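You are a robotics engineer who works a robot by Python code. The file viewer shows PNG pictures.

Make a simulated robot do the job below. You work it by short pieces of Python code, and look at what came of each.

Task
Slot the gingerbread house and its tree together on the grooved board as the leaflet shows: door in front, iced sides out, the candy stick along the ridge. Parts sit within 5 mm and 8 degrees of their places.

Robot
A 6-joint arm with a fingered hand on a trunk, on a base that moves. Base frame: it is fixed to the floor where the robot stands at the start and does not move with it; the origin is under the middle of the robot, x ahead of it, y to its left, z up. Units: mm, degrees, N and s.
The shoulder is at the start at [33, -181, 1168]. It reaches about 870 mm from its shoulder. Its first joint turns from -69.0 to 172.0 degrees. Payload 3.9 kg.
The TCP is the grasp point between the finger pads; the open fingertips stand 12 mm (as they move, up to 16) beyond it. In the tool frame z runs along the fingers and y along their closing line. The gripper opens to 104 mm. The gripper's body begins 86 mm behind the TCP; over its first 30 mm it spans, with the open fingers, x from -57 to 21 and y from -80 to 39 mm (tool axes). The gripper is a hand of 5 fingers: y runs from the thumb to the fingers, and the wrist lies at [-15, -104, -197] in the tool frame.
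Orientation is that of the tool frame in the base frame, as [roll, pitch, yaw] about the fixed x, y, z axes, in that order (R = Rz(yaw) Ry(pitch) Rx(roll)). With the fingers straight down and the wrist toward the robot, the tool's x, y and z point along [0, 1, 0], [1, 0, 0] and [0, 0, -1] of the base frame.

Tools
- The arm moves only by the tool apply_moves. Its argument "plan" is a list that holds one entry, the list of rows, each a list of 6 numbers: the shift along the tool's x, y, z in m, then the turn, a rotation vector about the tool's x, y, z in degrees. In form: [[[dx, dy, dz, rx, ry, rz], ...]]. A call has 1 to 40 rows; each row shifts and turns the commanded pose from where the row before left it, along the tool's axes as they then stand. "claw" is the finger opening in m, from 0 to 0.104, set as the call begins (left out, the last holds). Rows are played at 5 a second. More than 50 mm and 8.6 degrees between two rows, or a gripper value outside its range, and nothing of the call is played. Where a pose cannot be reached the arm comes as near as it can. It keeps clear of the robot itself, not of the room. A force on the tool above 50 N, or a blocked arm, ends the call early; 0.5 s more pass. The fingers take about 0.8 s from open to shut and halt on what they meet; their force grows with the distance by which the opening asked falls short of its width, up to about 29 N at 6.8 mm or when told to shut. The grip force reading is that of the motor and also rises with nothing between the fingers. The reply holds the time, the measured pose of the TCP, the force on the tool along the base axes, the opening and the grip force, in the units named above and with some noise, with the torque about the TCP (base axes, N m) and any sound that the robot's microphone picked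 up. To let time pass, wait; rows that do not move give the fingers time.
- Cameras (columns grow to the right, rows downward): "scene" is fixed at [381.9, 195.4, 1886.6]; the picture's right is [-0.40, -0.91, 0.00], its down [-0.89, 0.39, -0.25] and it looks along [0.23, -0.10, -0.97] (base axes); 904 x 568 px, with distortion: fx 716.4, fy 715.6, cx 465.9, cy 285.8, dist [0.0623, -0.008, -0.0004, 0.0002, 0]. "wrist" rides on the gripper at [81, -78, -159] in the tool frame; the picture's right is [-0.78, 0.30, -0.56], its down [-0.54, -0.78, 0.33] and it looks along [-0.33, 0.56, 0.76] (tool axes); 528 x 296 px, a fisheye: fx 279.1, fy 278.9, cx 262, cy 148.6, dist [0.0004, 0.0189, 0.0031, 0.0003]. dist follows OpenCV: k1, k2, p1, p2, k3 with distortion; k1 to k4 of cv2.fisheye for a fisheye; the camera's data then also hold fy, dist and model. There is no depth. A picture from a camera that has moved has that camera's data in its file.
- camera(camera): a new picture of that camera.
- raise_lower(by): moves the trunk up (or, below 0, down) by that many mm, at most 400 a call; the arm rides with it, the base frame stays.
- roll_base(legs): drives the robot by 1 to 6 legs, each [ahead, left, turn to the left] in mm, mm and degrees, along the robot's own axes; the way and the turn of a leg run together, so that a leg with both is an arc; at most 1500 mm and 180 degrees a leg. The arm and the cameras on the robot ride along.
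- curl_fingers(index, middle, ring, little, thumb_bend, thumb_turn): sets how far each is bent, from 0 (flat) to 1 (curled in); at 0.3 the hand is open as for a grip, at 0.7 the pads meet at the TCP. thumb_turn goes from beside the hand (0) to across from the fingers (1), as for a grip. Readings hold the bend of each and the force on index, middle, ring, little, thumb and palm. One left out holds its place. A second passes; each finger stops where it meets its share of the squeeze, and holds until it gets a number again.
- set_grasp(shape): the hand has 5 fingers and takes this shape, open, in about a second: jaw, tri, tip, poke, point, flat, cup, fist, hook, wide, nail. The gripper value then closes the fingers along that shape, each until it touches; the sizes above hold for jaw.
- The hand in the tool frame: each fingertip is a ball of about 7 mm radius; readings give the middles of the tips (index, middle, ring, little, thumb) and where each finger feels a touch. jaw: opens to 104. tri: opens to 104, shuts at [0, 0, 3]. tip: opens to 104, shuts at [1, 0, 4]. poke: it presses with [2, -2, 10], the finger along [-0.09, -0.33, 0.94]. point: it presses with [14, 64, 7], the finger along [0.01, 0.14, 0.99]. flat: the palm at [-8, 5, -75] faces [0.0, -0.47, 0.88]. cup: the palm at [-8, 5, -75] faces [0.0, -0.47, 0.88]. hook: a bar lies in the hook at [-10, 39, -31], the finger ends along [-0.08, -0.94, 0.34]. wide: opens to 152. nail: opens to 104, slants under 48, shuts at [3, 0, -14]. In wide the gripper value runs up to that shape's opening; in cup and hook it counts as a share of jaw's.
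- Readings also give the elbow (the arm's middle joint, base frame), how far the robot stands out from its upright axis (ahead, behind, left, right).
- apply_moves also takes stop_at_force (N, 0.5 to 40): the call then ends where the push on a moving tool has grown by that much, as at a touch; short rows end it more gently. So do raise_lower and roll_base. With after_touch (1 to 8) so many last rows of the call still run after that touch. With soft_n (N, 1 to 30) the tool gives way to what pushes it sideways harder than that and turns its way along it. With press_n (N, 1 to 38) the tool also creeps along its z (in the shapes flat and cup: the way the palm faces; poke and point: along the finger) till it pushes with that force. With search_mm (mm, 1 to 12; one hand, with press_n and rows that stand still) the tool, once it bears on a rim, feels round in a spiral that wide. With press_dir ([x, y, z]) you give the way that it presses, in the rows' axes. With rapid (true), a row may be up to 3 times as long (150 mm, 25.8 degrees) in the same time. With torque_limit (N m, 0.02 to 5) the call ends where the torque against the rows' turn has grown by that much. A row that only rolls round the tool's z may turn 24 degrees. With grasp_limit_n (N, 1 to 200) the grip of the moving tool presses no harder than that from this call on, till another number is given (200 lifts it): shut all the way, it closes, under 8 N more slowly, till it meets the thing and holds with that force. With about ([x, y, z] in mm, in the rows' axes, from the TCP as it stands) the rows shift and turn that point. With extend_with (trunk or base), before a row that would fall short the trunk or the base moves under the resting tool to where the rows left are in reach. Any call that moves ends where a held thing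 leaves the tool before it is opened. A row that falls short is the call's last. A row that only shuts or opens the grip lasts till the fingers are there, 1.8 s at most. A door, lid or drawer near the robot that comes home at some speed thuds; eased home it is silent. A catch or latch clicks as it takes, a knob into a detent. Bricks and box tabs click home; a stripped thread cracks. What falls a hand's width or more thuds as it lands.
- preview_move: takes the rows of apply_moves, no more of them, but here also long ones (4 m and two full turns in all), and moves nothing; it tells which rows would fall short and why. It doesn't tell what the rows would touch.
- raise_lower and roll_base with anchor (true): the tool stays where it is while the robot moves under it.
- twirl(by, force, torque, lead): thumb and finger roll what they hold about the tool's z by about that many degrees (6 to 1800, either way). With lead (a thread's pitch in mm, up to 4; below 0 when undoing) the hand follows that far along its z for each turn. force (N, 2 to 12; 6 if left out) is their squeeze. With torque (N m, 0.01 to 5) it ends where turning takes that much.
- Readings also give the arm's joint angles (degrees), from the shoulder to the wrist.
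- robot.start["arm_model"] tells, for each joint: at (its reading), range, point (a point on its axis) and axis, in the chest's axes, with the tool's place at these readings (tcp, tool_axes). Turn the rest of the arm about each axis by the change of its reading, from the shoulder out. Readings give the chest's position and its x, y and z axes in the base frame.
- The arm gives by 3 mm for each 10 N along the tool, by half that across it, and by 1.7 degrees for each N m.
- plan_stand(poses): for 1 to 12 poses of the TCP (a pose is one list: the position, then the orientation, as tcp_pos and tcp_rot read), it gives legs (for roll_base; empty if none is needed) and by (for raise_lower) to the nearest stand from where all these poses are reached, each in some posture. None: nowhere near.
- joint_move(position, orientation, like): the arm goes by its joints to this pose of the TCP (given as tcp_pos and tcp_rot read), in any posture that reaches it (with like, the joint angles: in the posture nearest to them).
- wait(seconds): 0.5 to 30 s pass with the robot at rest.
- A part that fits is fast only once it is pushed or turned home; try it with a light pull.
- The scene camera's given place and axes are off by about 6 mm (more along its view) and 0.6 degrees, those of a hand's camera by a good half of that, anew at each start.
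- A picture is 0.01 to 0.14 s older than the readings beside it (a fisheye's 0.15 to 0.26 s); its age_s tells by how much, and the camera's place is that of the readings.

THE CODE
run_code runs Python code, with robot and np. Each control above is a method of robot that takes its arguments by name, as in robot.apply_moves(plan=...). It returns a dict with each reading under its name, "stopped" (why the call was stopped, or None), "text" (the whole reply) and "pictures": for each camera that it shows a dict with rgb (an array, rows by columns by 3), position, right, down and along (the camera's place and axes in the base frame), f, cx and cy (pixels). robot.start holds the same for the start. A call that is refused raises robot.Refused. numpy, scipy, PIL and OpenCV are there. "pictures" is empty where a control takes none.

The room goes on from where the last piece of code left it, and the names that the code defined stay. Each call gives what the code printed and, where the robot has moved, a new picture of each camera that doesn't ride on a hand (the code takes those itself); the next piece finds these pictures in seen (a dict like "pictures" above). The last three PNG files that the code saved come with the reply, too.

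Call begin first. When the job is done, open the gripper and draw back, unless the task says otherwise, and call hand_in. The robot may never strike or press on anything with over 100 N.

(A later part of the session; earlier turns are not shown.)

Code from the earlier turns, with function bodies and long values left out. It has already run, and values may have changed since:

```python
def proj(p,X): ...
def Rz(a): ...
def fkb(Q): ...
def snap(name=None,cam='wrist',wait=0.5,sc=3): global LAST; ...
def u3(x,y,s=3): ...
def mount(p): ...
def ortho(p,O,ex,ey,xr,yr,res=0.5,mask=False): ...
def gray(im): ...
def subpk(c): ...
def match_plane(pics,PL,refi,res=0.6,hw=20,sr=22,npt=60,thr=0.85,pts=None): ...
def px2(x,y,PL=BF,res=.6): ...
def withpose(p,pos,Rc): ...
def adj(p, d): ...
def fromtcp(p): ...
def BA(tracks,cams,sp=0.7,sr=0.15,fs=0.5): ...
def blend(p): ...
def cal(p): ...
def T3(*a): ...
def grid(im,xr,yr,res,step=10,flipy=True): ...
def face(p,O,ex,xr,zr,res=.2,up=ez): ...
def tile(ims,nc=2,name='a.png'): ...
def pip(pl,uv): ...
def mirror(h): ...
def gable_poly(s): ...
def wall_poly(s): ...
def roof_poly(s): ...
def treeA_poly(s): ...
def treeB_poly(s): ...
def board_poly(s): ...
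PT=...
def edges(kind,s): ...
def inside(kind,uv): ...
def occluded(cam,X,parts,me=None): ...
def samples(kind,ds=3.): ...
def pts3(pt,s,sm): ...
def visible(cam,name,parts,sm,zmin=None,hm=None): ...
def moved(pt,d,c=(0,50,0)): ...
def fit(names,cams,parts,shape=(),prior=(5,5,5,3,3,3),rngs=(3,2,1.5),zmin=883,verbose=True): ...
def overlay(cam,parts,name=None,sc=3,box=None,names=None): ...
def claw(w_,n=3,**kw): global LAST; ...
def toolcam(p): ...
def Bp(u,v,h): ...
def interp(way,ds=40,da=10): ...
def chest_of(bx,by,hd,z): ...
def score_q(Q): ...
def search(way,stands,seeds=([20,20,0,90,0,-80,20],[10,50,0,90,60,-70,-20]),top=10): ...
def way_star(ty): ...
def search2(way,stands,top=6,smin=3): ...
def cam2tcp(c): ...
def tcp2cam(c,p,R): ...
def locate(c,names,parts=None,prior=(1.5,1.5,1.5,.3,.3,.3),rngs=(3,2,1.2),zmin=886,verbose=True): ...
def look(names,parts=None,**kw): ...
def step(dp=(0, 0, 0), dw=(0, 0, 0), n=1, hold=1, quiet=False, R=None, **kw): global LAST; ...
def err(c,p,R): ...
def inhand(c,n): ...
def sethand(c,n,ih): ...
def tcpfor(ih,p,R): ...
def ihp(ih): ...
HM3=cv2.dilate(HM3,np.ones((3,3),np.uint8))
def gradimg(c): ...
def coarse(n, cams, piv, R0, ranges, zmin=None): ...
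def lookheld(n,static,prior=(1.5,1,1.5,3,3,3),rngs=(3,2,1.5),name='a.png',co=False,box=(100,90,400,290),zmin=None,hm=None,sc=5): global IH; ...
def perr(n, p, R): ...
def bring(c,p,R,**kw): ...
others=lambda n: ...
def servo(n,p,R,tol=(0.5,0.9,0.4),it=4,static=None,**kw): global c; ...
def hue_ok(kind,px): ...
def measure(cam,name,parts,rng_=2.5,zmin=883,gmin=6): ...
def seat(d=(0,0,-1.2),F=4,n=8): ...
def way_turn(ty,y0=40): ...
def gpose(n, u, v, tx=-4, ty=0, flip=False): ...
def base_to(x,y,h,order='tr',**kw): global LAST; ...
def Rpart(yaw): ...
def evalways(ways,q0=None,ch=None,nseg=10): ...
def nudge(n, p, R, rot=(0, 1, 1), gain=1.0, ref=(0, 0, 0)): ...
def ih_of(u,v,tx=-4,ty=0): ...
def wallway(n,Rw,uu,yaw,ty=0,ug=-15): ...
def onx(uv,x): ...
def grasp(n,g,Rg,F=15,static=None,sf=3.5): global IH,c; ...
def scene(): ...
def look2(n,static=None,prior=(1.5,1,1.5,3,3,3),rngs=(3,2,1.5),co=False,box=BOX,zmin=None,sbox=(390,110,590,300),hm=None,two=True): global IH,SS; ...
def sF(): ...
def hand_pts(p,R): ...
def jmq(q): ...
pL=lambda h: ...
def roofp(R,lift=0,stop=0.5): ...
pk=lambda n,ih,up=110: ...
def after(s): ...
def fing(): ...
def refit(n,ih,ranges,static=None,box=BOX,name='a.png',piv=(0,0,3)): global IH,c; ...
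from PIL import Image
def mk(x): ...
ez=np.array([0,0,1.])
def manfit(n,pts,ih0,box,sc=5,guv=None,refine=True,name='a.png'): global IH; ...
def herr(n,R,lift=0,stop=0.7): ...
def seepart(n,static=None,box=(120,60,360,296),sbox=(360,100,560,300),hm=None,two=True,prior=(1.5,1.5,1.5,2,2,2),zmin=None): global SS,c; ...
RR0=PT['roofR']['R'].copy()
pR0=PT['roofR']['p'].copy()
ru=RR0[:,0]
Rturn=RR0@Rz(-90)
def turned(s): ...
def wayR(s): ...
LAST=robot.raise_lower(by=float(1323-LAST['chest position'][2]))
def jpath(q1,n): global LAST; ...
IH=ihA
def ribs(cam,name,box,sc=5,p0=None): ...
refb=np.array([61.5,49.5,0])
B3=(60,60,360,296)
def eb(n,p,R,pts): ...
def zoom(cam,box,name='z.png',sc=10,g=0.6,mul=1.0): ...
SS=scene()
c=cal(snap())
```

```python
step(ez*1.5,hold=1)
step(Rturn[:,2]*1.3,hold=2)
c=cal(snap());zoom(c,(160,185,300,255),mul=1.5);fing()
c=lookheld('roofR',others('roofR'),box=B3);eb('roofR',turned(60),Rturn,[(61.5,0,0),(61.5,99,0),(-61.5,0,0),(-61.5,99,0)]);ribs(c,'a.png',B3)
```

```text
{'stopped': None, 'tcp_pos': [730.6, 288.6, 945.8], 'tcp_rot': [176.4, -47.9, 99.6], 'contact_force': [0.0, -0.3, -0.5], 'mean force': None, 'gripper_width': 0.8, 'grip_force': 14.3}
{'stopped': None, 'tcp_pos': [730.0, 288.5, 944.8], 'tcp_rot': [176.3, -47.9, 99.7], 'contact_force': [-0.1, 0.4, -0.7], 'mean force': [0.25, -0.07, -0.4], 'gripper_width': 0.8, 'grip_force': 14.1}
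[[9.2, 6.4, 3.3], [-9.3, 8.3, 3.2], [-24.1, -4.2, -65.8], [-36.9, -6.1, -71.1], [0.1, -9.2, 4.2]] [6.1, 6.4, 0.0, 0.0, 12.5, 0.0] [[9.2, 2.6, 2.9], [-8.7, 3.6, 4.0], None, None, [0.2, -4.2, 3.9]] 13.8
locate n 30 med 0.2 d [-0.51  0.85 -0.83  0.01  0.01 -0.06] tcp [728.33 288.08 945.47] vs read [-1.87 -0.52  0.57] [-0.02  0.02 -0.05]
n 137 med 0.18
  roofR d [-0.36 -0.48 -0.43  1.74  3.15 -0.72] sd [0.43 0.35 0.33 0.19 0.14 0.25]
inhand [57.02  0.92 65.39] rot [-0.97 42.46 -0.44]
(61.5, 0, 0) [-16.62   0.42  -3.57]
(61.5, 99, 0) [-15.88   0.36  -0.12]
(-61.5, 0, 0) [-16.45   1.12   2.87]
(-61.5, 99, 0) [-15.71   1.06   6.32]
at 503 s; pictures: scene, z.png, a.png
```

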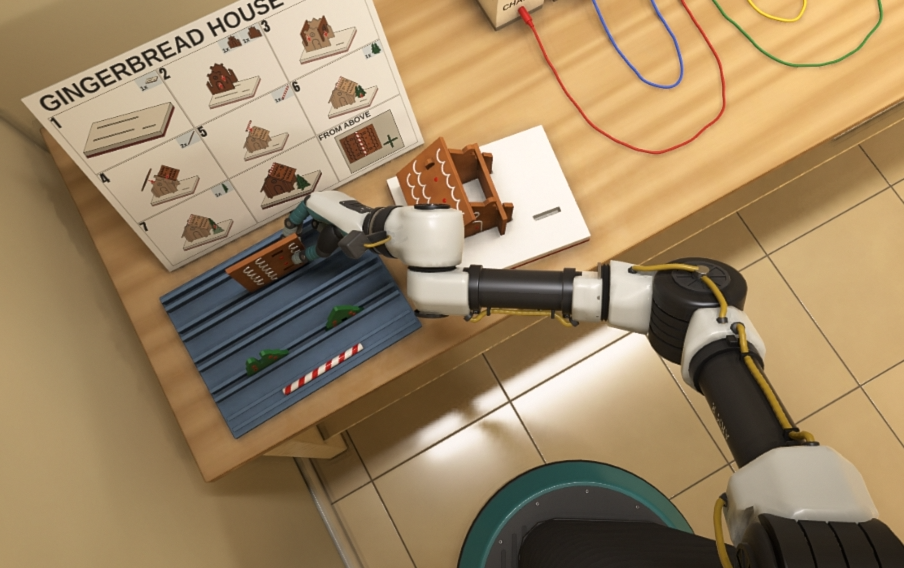

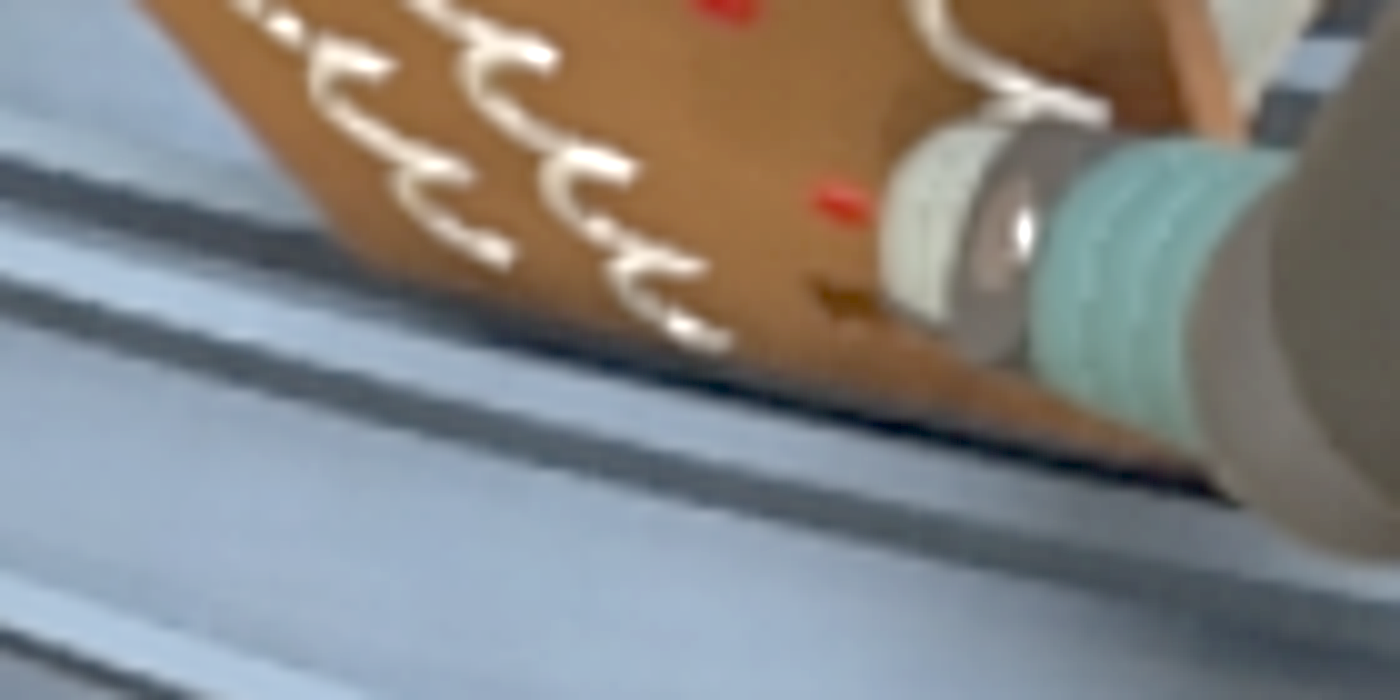

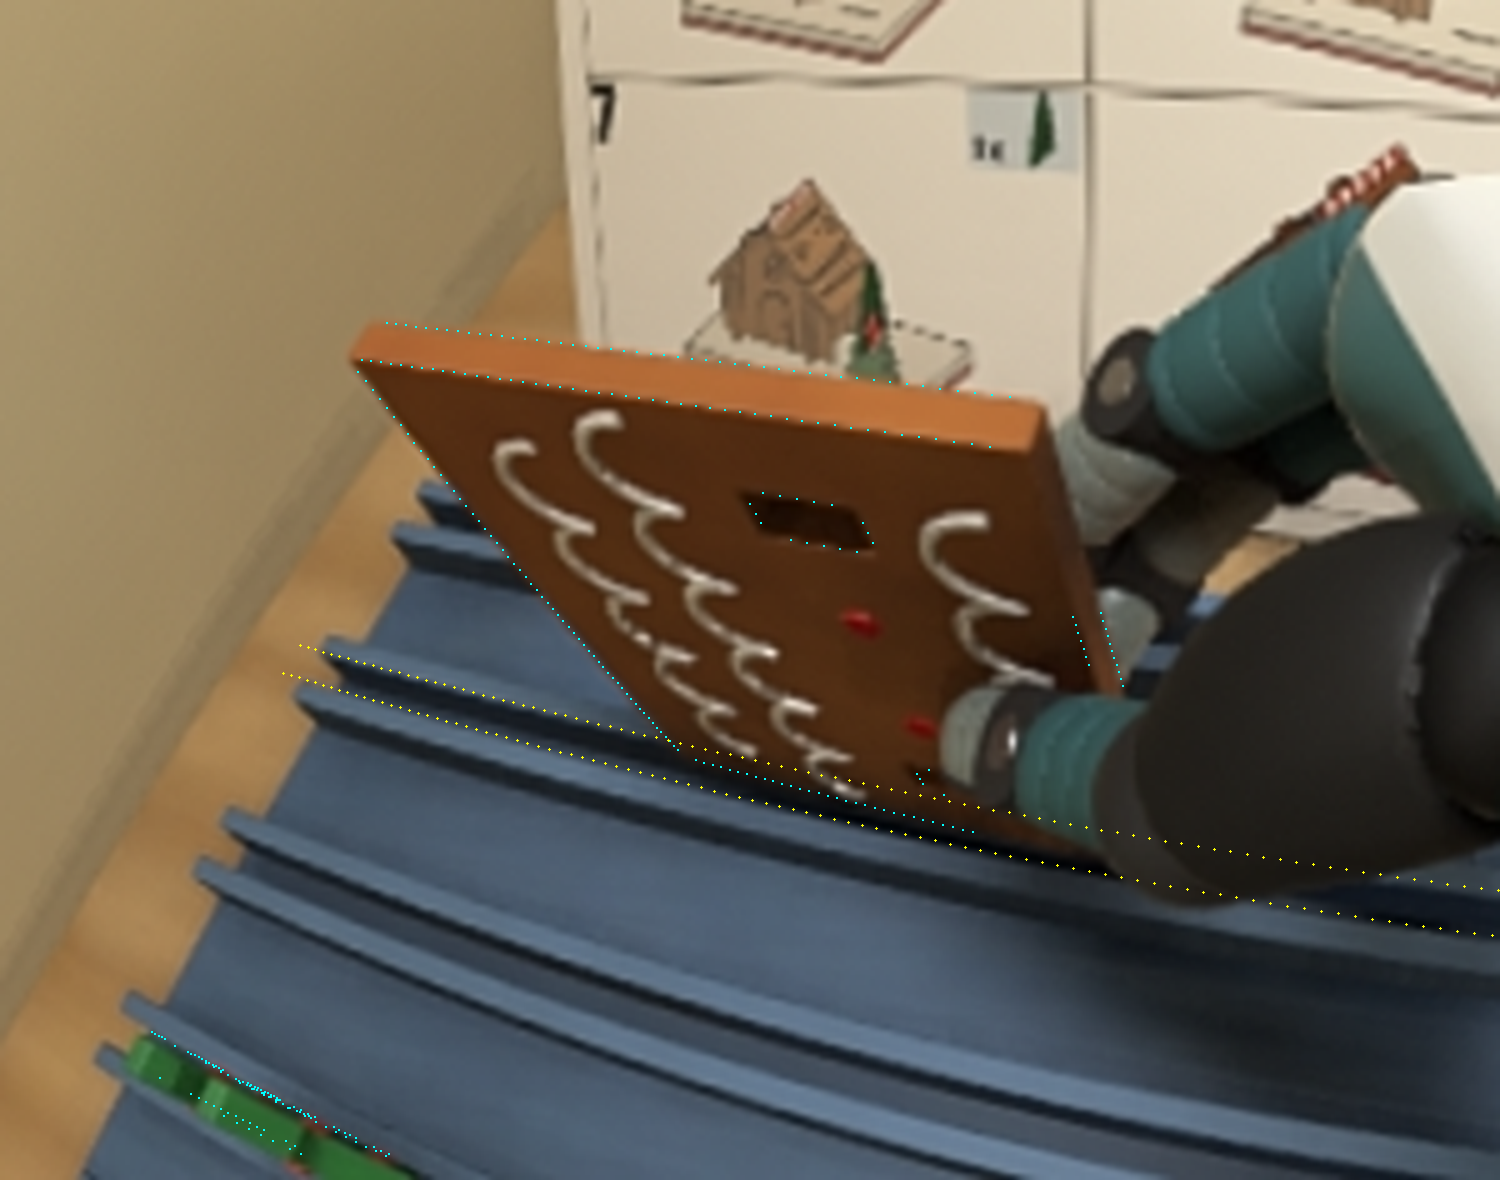

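```python
from scipy.ndimage import map_coordinates,gaussian_filter1d
def grooveoff(cam,srs=((-190,-125),(20,50)),z=881.3,p0=None,verbose=True):
    p0=pR0 if p0 is None else p0
    g=cam['rgb'].astype(float)[...,2];offs=np.arange(-16,16,0.1);out=[]
    for s0,s1 in srs:
        ss=np.arange(s0,s1,1.);X=(p0+ez*(z-p0[2]))[None,None]+ru[None,None]*ss[:,None,None]+RR0[:,2][None,None]*offs[None,:,None]
        uv=proj(cam,X.reshape(-1,3));I=map_coordinates(g,[uv[:,1],uv[:,0]],order=1,mode='nearest').reshape(len(ss),-1).mean(0)
        d=gaussian_filter1d(I,4,order=1);m=(offs>-8)&(offs<0);a=offs[m][np.argmin(d[m])];m=(offs>1)&(offs<8);b=offs[m][np.argmax(d[m])];m=(offs>7)&(offs<15.5);e=offs[m][np.argmin(d[m])]
        out.append((a,b,e))
        if verbose: print('s',s0,s1,'back edge %.2f front edge %.2f outer %.2f'%(a,b,e))
    return np.array(out)
step(ez*5,n=2,hold=1,quiet=True)
c=lookheld('roofR',others('roofR'),box=B3)
Rc=Rturn@Rz(-3)   # near (right) corner lower
print('corner heights',(Rc@[61.5,99,0])[2]-(Rc@[61.5,0,0])[2])
cor=np.array([61.5,99,0]);pc=turned(60)+Rturn@cor
def tgt(h,Rc,off=0): return pc+ez*h+Rturn[:,2]*off-Rc@cor
nudge('roofR',tgt(18,Rc),Rc,rot=(1,1,1),ref=cor)
c=lookheld('roofR',others('roofR'),box=B3);eb('roofR',turned(60),Rturn,[(61.5,0,0),(61.5,99,0),(-61.5,99,0)]);grooveoff(c);ribs(c,'a.png',B3)
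```

```text
locate n 34 med 0.13 d [-0.45  0.86 -0.78  0.02  0.   -0.05] tcp [727.89 287.99 950.98] vs read [-1.11 -0.21  0.18] [-0.01  0.03 -0.  ]
n 145 med 0.15
  roofR d [ 0.05 -0.04 -0.1  -0.44 -0.79 -0.16] sd [0.44 0.31 0.26 0.17 0.11 0.22]
inhand [57.11  0.64 65.36] rot [-0.25 42.62  0.15]
corner heights -5.182108657082679
locate n 43 med 0.47 d [ 0.22  0.08  0.17 -0.02 -0.06  0.02] tcp [733.1  285.54 949.26] vs read [ 0.2  -0.06 -0.04] [-0.07 -0.04 -0.05]
n 129 med 0.13
  roofR d [-0.07 -0.01  0.16  0.21 -0.1   0.22] sd [0.45 0.36 0.33 0.2  0.16 0.27]
inhand [57.02  0.67 65.45] rot [-0.42 42.4   0.32]
(61.5, 0, 0) [-24.25   0.75  -1.69]
(61.5, 99, 0) [-19.19   0.62  -1.63]
(-61.5, 99, 0) [-19.03   6.91  -1.8 ]
s -190 -125 back edge -4.60 front edge 3.70 outer 9.20
s 20 50 back edge -4.40 front edge 3.60 outer 9.50
at 506 s; pictures: scene, a.png
```

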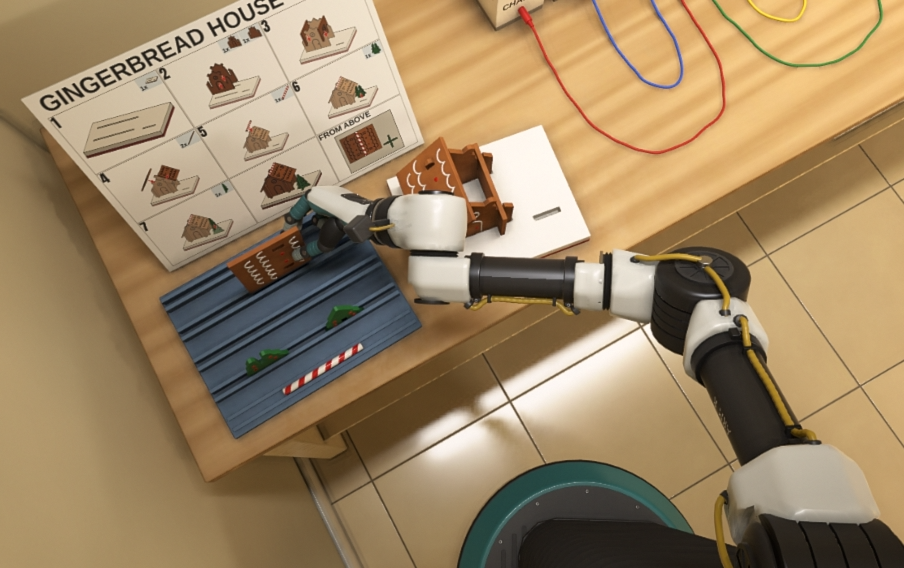

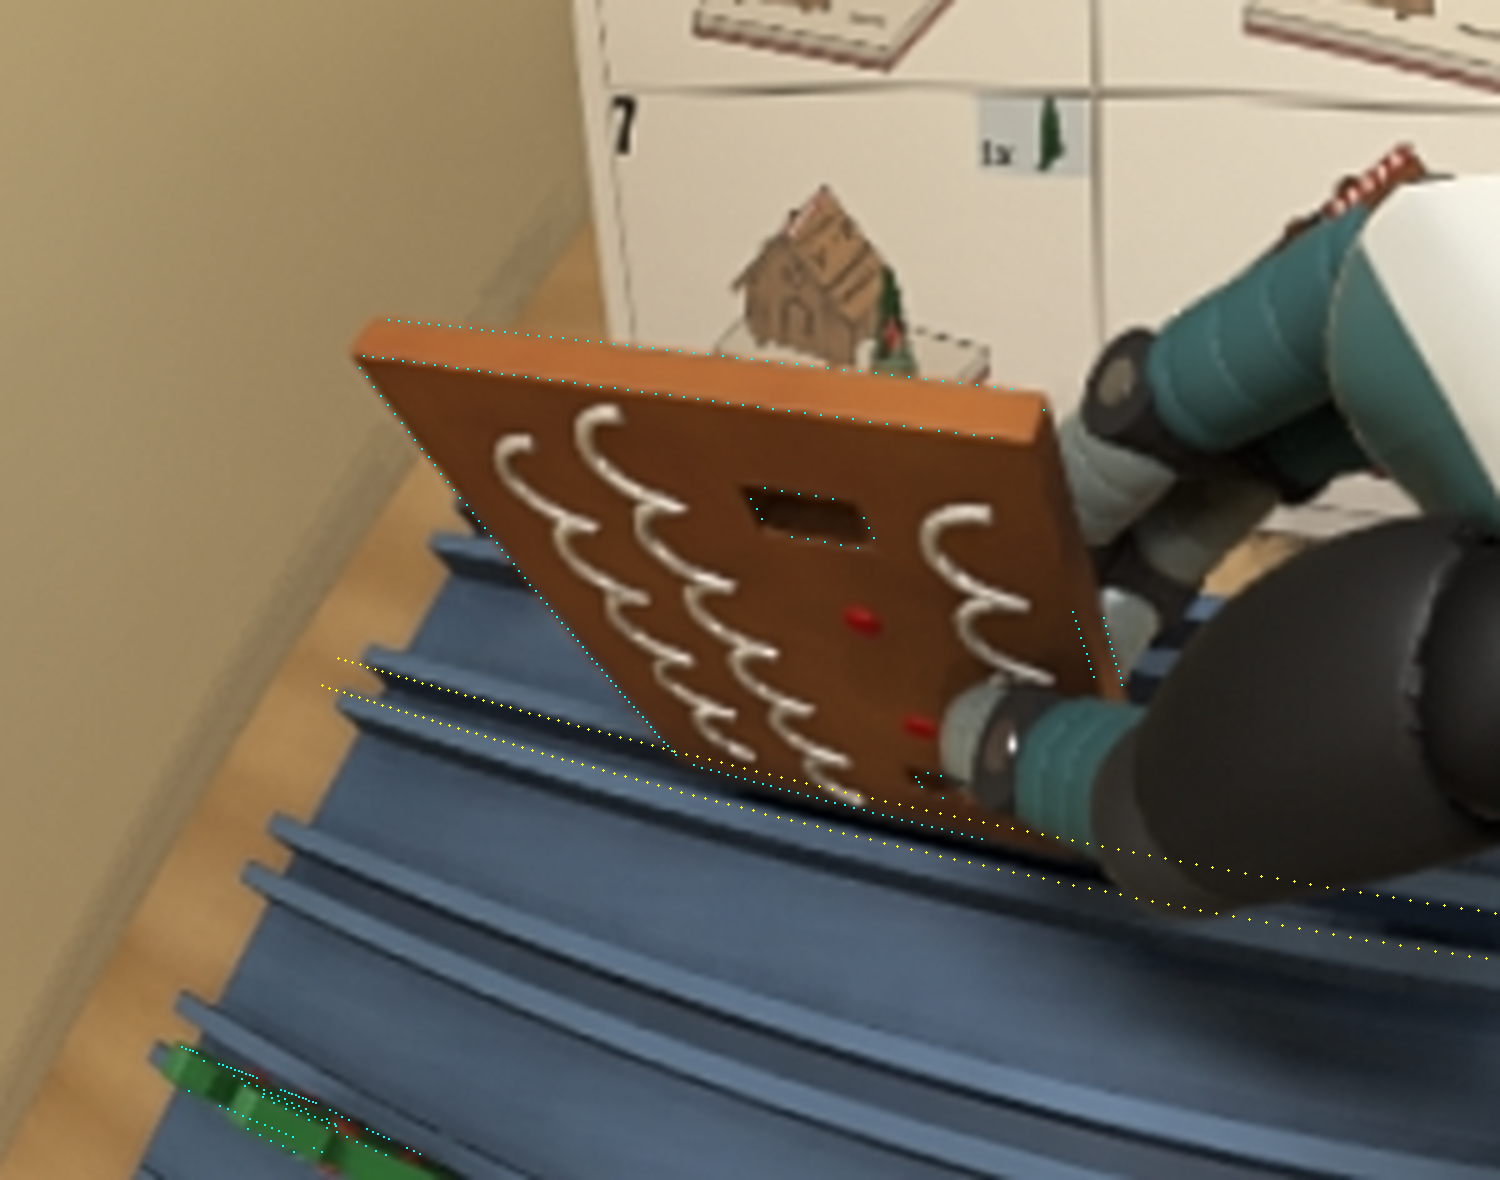

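```python
import io,contextlib
def quiet(f,*a,**k):
    with contextlib.redirect_stdout(io.StringIO()): return f(*a,**k)
def gerr():
    global c
    c=quiet(lookheld,'roofR',others('roofR'),box=B3);g=grooveoff(c,verbose=False);gc=g[:,:2].mean()
    e=[Rturn.T@(PT['roofR']['p']+PT['roofR']['R']@X-turned(60)-Rturn@X) for X in ((61.5,0,0),(61.5,99,0),(-61.5,99,0))]
    print('far h %.1f off %.2f | near h %.1f off %.2f | top off %.2f | groove %s'%(-e[0][0],e[0][2]-gc,-e[1][0],e[1][2]-gc,e[2][2]-gc,g[:,:2].mean(1)))
    return e[0][2]-gc,e[1][2]-gc,-e[1][0]
for i in range(4):
    f_,n_,h_=gerr()
    if abs(n_-0.15)<0.35: break
    step(Rturn[:,2]*(0.15-n_),hold=2,quiet=True)
r=step(-ez*7,n=7,hold=2,stop_at_force=1.5);gerr();fing();ribs(c,'a.png',B3)
```

```text
far h 24.5 off -1.40 | near h 19.4 off -1.36 | top off -1.41 | groove [-0.65 -0.6 ]
far h 23.3 off -0.22 | near h 18.3 off -0.24 | top off -0.39 | groove [-0.35 -0.55]
far h 23.2 off -0.17 | near h 18.2 off -0.26 | top off -0.38 | groove [-0.35 -0.6 ]
far h 21.4 off 1.46 | near h 20.6 off 3.68 | top off 0.97 | groove [-0.65 -0.75]
{'stopped': "stopped in row 7: the force on the tool changed by as much as was asked; the commanded pose now lies on the row's line, as far along as the tool got", 'tcp_pos': [733.3, 286.3, 945.9], 'tcp_rot': [179.6, -50.6, 99.0], 'contact_force': [-0.4, -0.4, 0.3], 'mean force': None, 'gripper_width': 2.6, 'grip_force': 14.4}
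far h 20.9 off -2.79 | near h 16.5 off -1.10 | top off -0.12 | groove [-1.2 -0.7]
[[7.8, 7.0, 2.5], [-8.1, 7.7, 2.8], [-24.1, -4.2, -65.8], [-36.9, -6.1, -71.1], [-0.2, -9.0, 3.5]] [6.6, 6.9, 0.1, 0.0, 13.3, 0.1] [[7.5, 3.0, 2.3], [-8.4, 3.5, 3.3], None, None, [0.1, -4.4, 2.6]] 14.5
at 513 s; pictures: scene, a.png
```

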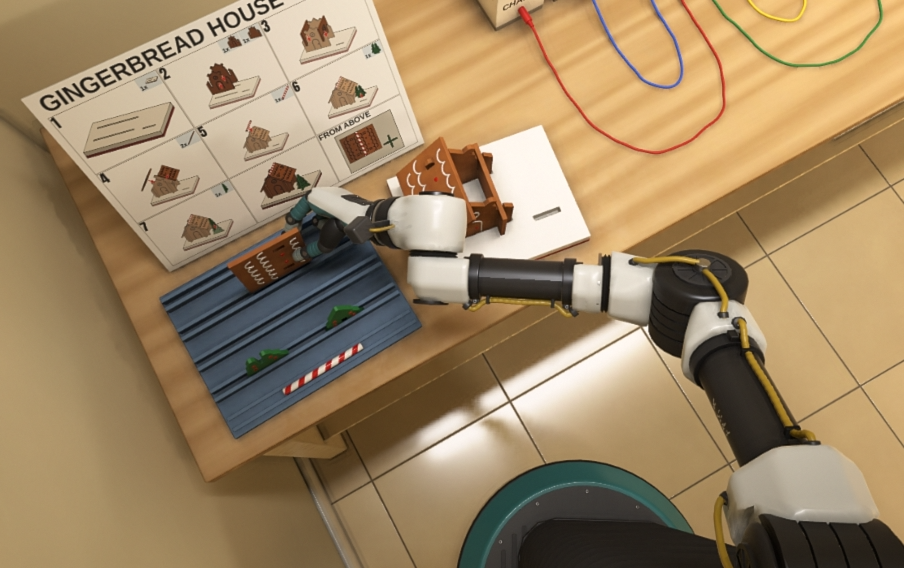

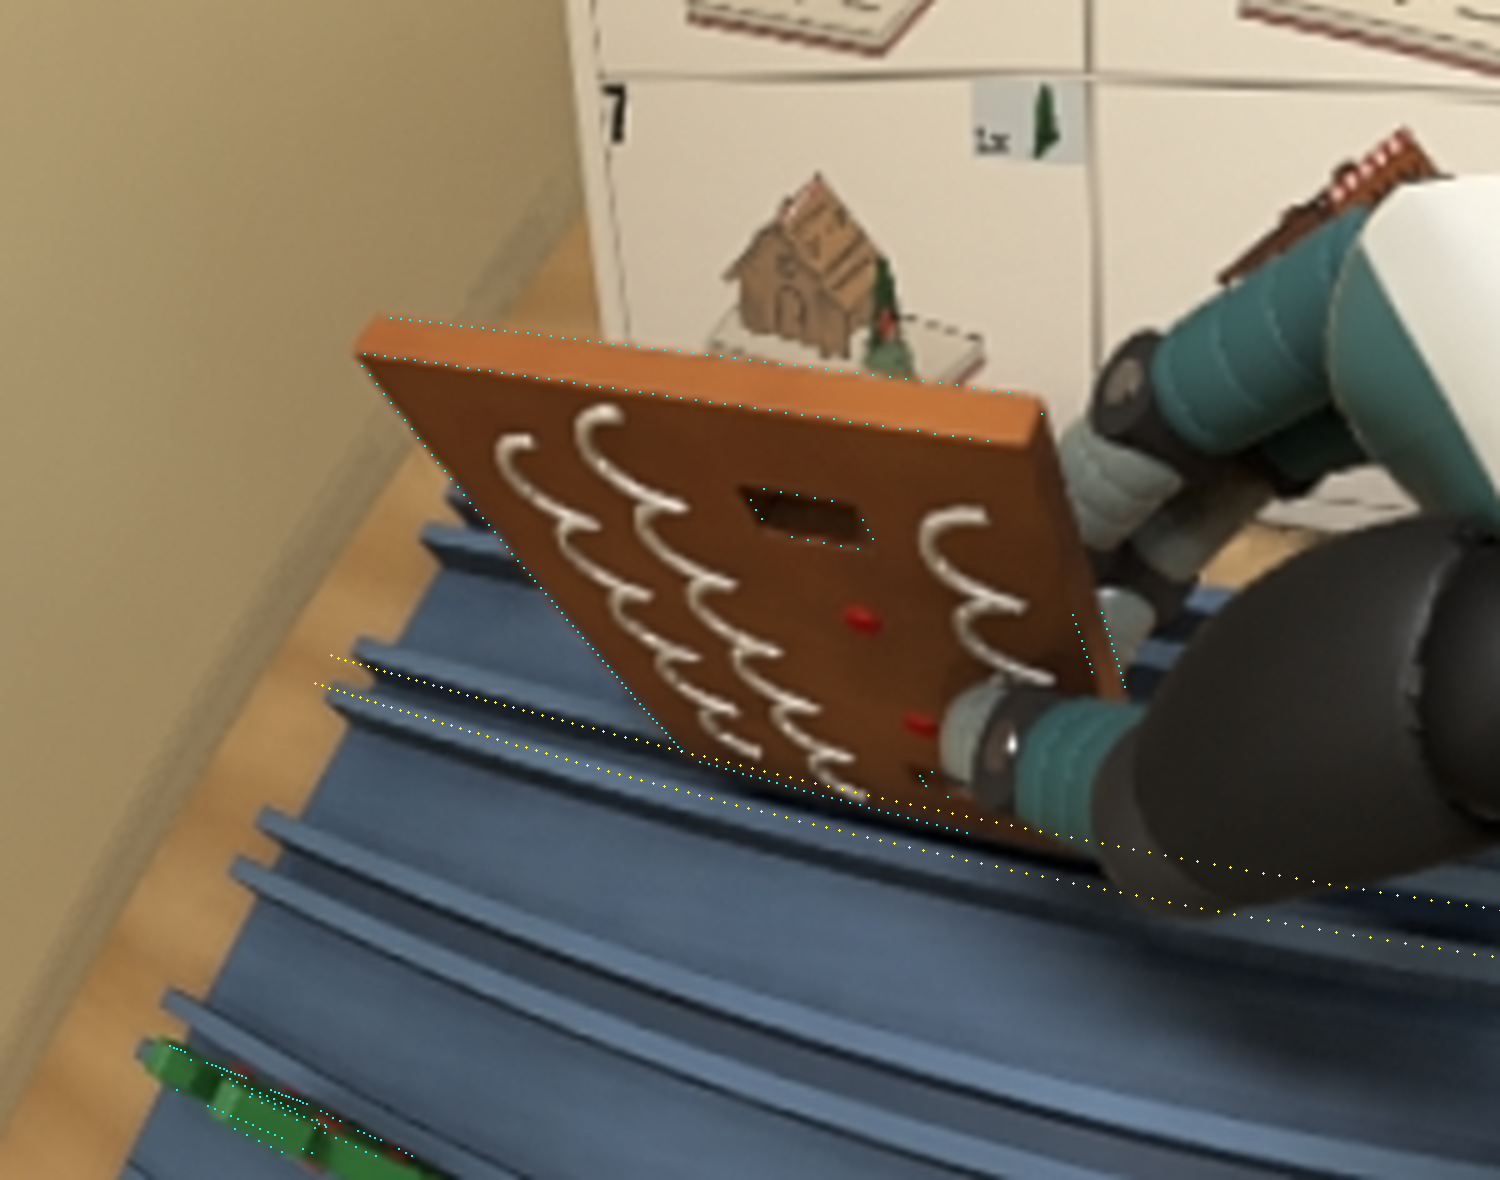

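```python
def align(hh=17.8,tol=0.45,nmax=6,bias=0.2):
    for i in range(nmax):
        f_,n_,h_=gerr()
        if abs(n_-bias)<tol and abs(f_-n_)<1.0 and h_>16.5: return True
        yaw=np.clip(np.degrees((f_-n_)/99),-1.5,1.5) if abs(f_-n_)>0.7 else 0
        # far end is to the left (+y); turning about +z moves it toward the robot
        step(Rturn[:,2]*np.clip(bias-n_,-1.5,1.5)+ez*np.clip(hh-h_,-1,2),(0,0,-yaw),hold=2,quiet=True)
    return False
step(ez*1.5,hold=2,quiet=True)
if align():
    r=step(-ez*7,n=7,hold=2,stop_at_force=1.5);gerr();fing()
ribs(c,'a.png',B3)
```

```text
far h 22.0 off -3.23 | near h 16.6 off -2.82 | top off -1.82 | groove [-0.6 -0.6]
far h 22.5 off -2.19 | near h 17.1 off -1.76 | top off -0.96 | groove [0.05 0.15]
far h 25.9 off 0.08 | near h 20.5 off 1.33 | top off 1.38 | groove [-1.35 -1.05]
far h 24.6 off 0.03 | near h 19.2 off 0.93 | top off -0.30 | groove [-0.95 -0.5 ]
far h 21.9 off 1.39 | near h 18.5 off 2.60 | top off -0.07 | groove [-0.35 -0.35]
far h 21.5 off 2.15 | near h 19.6 off 2.88 | top off -2.72 | groove [-0.5 -0.5]
at 522 s; pictures: scene, a.png
```

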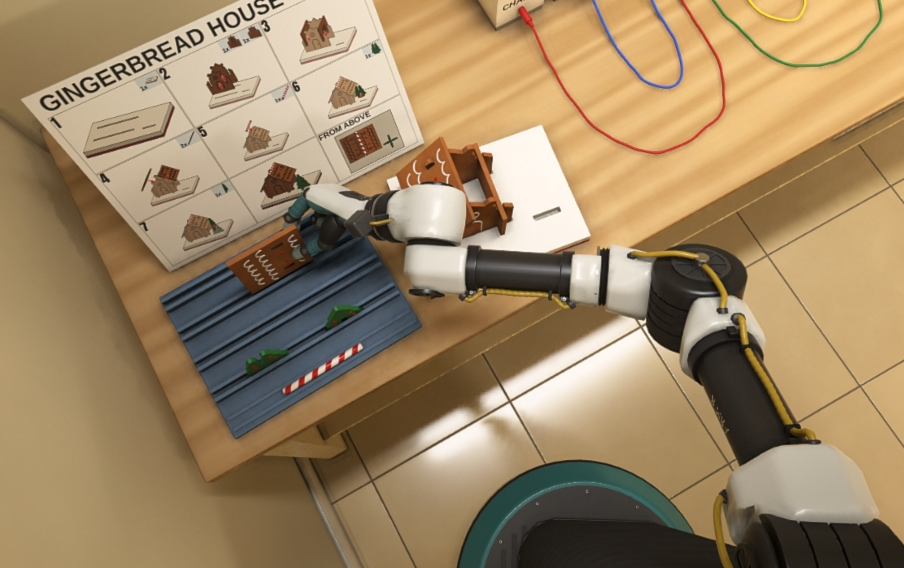

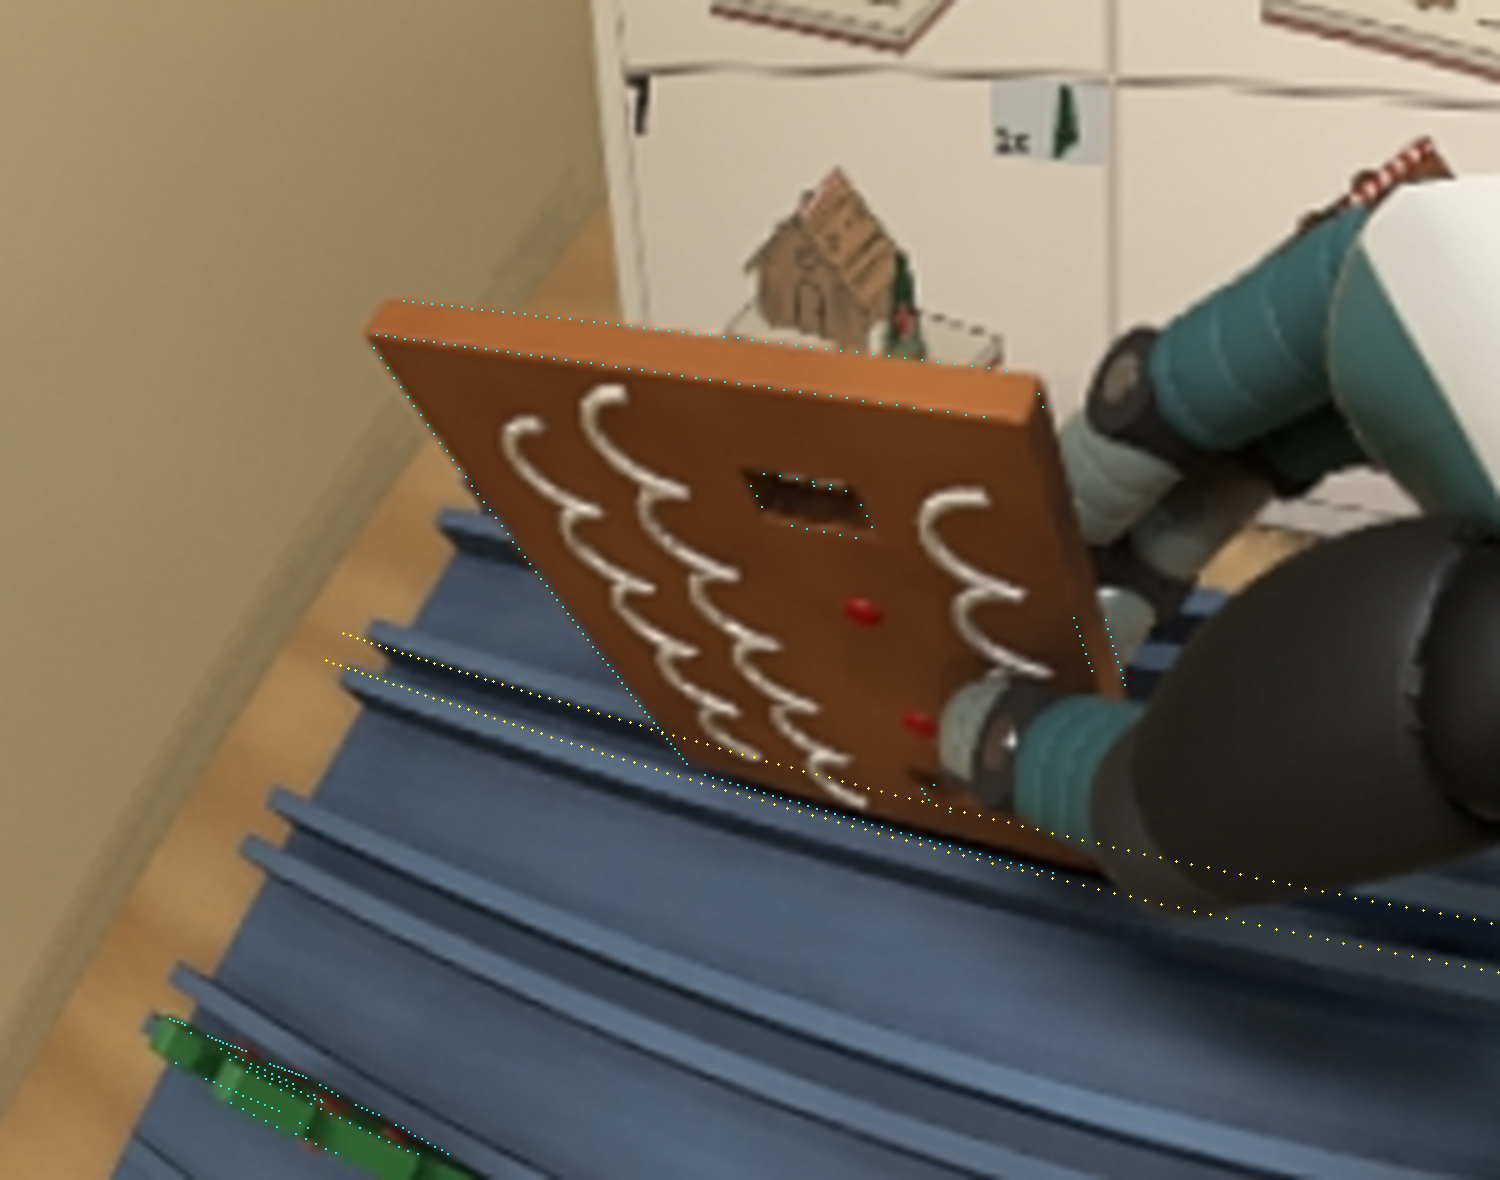

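```python
def gapm(cam,z=881.3,verbose=True):
    rgb=cam['rgb'].astype(float);offs=np.arange(-8,10,0.1);out=[]
    n_=RR0[:,2];cp=cam['position']
    for s0,s1 in ((-104,-88),(-78,-62),(-52,-36)):
        ss=np.arange(s0,s1,.5);X=(pR0+ez*(z-pR0[2]))[None,None]+ru[None,None]*ss[:,None,None]+n_[None,None]*offs[None,:,None]
        uv=proj(cam,X.reshape(-1,3));I=np.array([map_coordinates(rgb[...,k],[uv[:,1],uv[:,0]],order=3,mode='nearest').reshape(len(ss),-1).mean(0) for k in range(3)])
        red=I[0]-0.55*I[2];blu=I[2]-0.2*I[0]
        d=gaussian_filter1d(red,4,order=1);m=(offs>-4)&(offs<7);a=offs[m][np.argmin(d[m])]
        d=gaussian_filter1d(blu,4,order=1);m=(offs>0)&(offs<7);b=offs[m][np.argmax(d[m])]
        out.append((a,b))
        if verbose: print('s',s0,'plate %.1f rib %.1f gap %.1f'%(a,b,b-a))
    if verbose: print('parallax per mm',((cp-pR0)@n_)/(cp[2]-z),'tcp',LAST['tcp_pos'])
    return np.array(out)
c=cal(snap());gapm(c);zoom(c,(160,185,300,255),mul=1.5)
c['hm']=HM3;sethand(c,'roofR',IH)
fit(['roofR'],[c],PT,prior=(1.5,1,1.5,3,3,3),zmin=897,rngs=(3,2,1.5));IH=inhand(c,'roofR');ihp(IH)
eb('roofR',turned(60),Rturn,[(61.5,0,0),(61.5,99,0),(-61.5,99,0)]);grooveoff(c);overlay(c,PT,'a.png',5,B3);
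```

```text
s -104 plate 1.3 rib 3.6 gap 2.3
s -78 plate 0.6 rib 3.6 gap 3.0
s -52 plate 0.7 rib 3.6 gap 2.9
parallax per mm 0.32816025019947 tcp [734.9, 285.9, 945.8]
n 124 med 0.19
  roofR d [-0.05 -0.23 -0.27 -0.1   0.26 -0.23] sd [0.45 0.54 0.48 0.26 0.26 0.34]
inhand [56.07  2.14 64.21] rot [-1.66 40.84  3.14]
(61.5, 0, 0) [-21.04   3.61   0.91]
(61.5, 99, 0) [-18.7    3.59   0.54]
(-61.5, 99, 0) [-18.55   6.47  -4.83]
s -190 -125 back edge -4.40 front edge 4.00 outer 9.50
s 20 50 back edge -4.40 front edge 3.60 outer 9.60
at 522 s; pictures: scene, z.png, a.png
```

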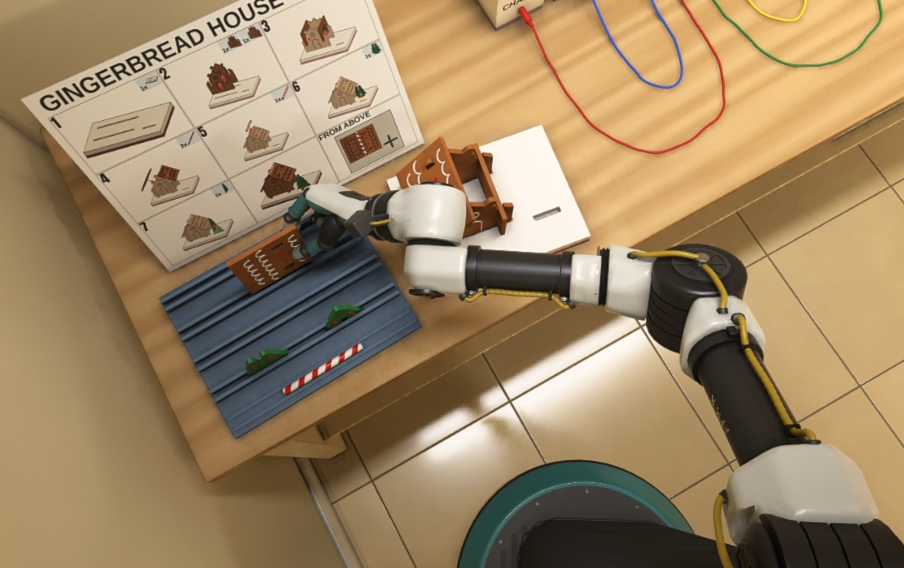

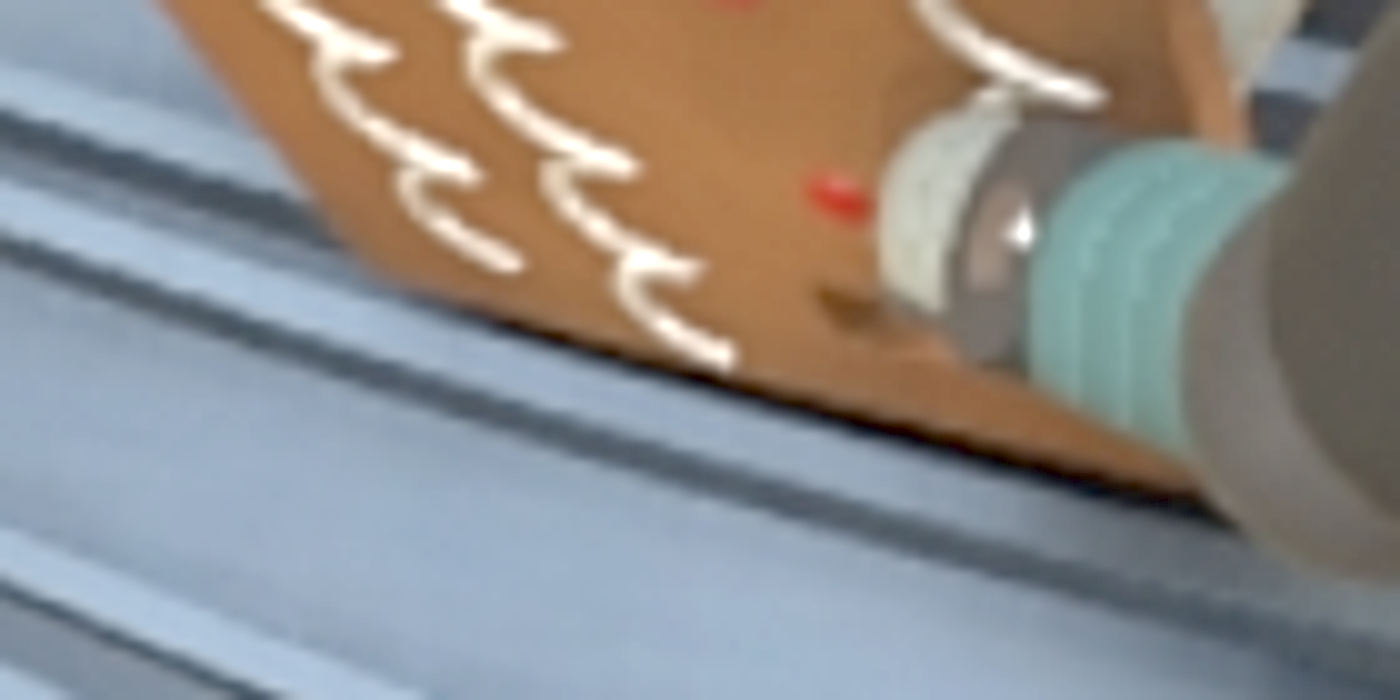

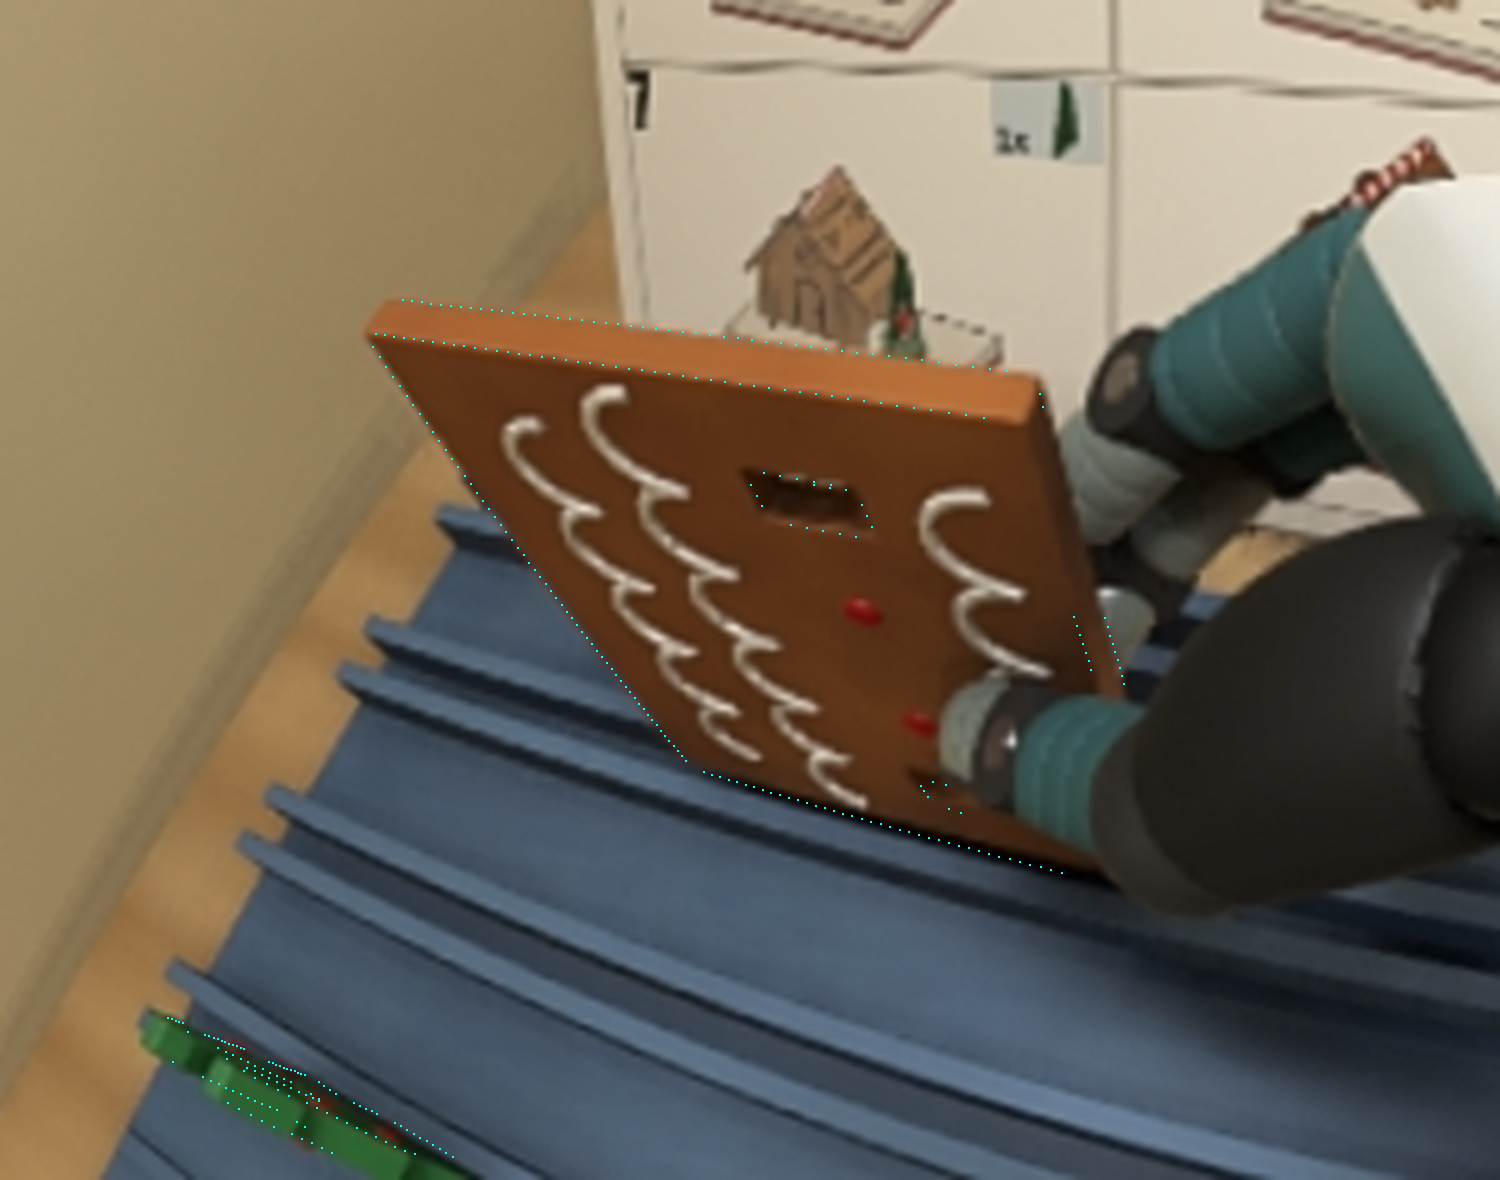

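```python
step(Rturn[:,2]*1.5+ez*0.7,(0,0,-0.9),hold=2,quiet=True)
c=cal(snap());g=gapm(c)
if g[2,1]-g[2,0]>2.2:
    step(Rturn[:,2]*(g[2,1]-g[2,0]-1.6),hold=2,quiet=True);c=cal(snap());g=gapm(c)
r=step(-ez*7,n=7,hold=2,stop_at_force=1.5);fing()
c=cal(snap());gapm(c);zoom(c,(160,185,300,255),mul=1.5)
```

```text
s -104 plate 2.2 rib 4.0 gap 1.8
s -78 plate 1.9 rib 4.0 gap 2.1
s -52 plate 2.3 rib 3.9 gap 1.6
parallax per mm 0.3394436178713555 tcp [733.2, 286.5, 945.0]
{'stopped': "stopped in row 4: the force on the tool changed by as much as was asked; the commanded pose now lies on the row's line, as far along as the tool got", 'tcp_pos': [733.9, 286.0, 944.7], 'tcp_rot': [180.0, -50.5, 100.3], 'contact_force': [0.3, 0.8, 0.8], 'mean force': None, 'gripper_width': 2.6, 'grip_force': 14.1}
[[8.0, 8.6, 3.0], [-8.1, 7.7, 2.8], [-24.1, -4.2, -65.8], [-36.9, -6.1, -71.1], [-0.8, -9.3, 2.7]] [5.7, 6.7, 0.1, 0.1, 12.4, 0.0] [[8.2, 3.4, 1.9], [-8.0, 2.7, 3.2], None, None, [0.6, -4.0, 3.0]] 14.1
s -104 plate 1.6 rib 3.5 gap 1.9
s -78 plate 1.3 rib 3.5 gap 2.2
s -52 plate 1.6 rib 3.4 gap 1.8
parallax per mm 0.3377960110918569 tcp [733.7, 286.5, 944.7]
at 525 s; pictures: scene, z.png
```

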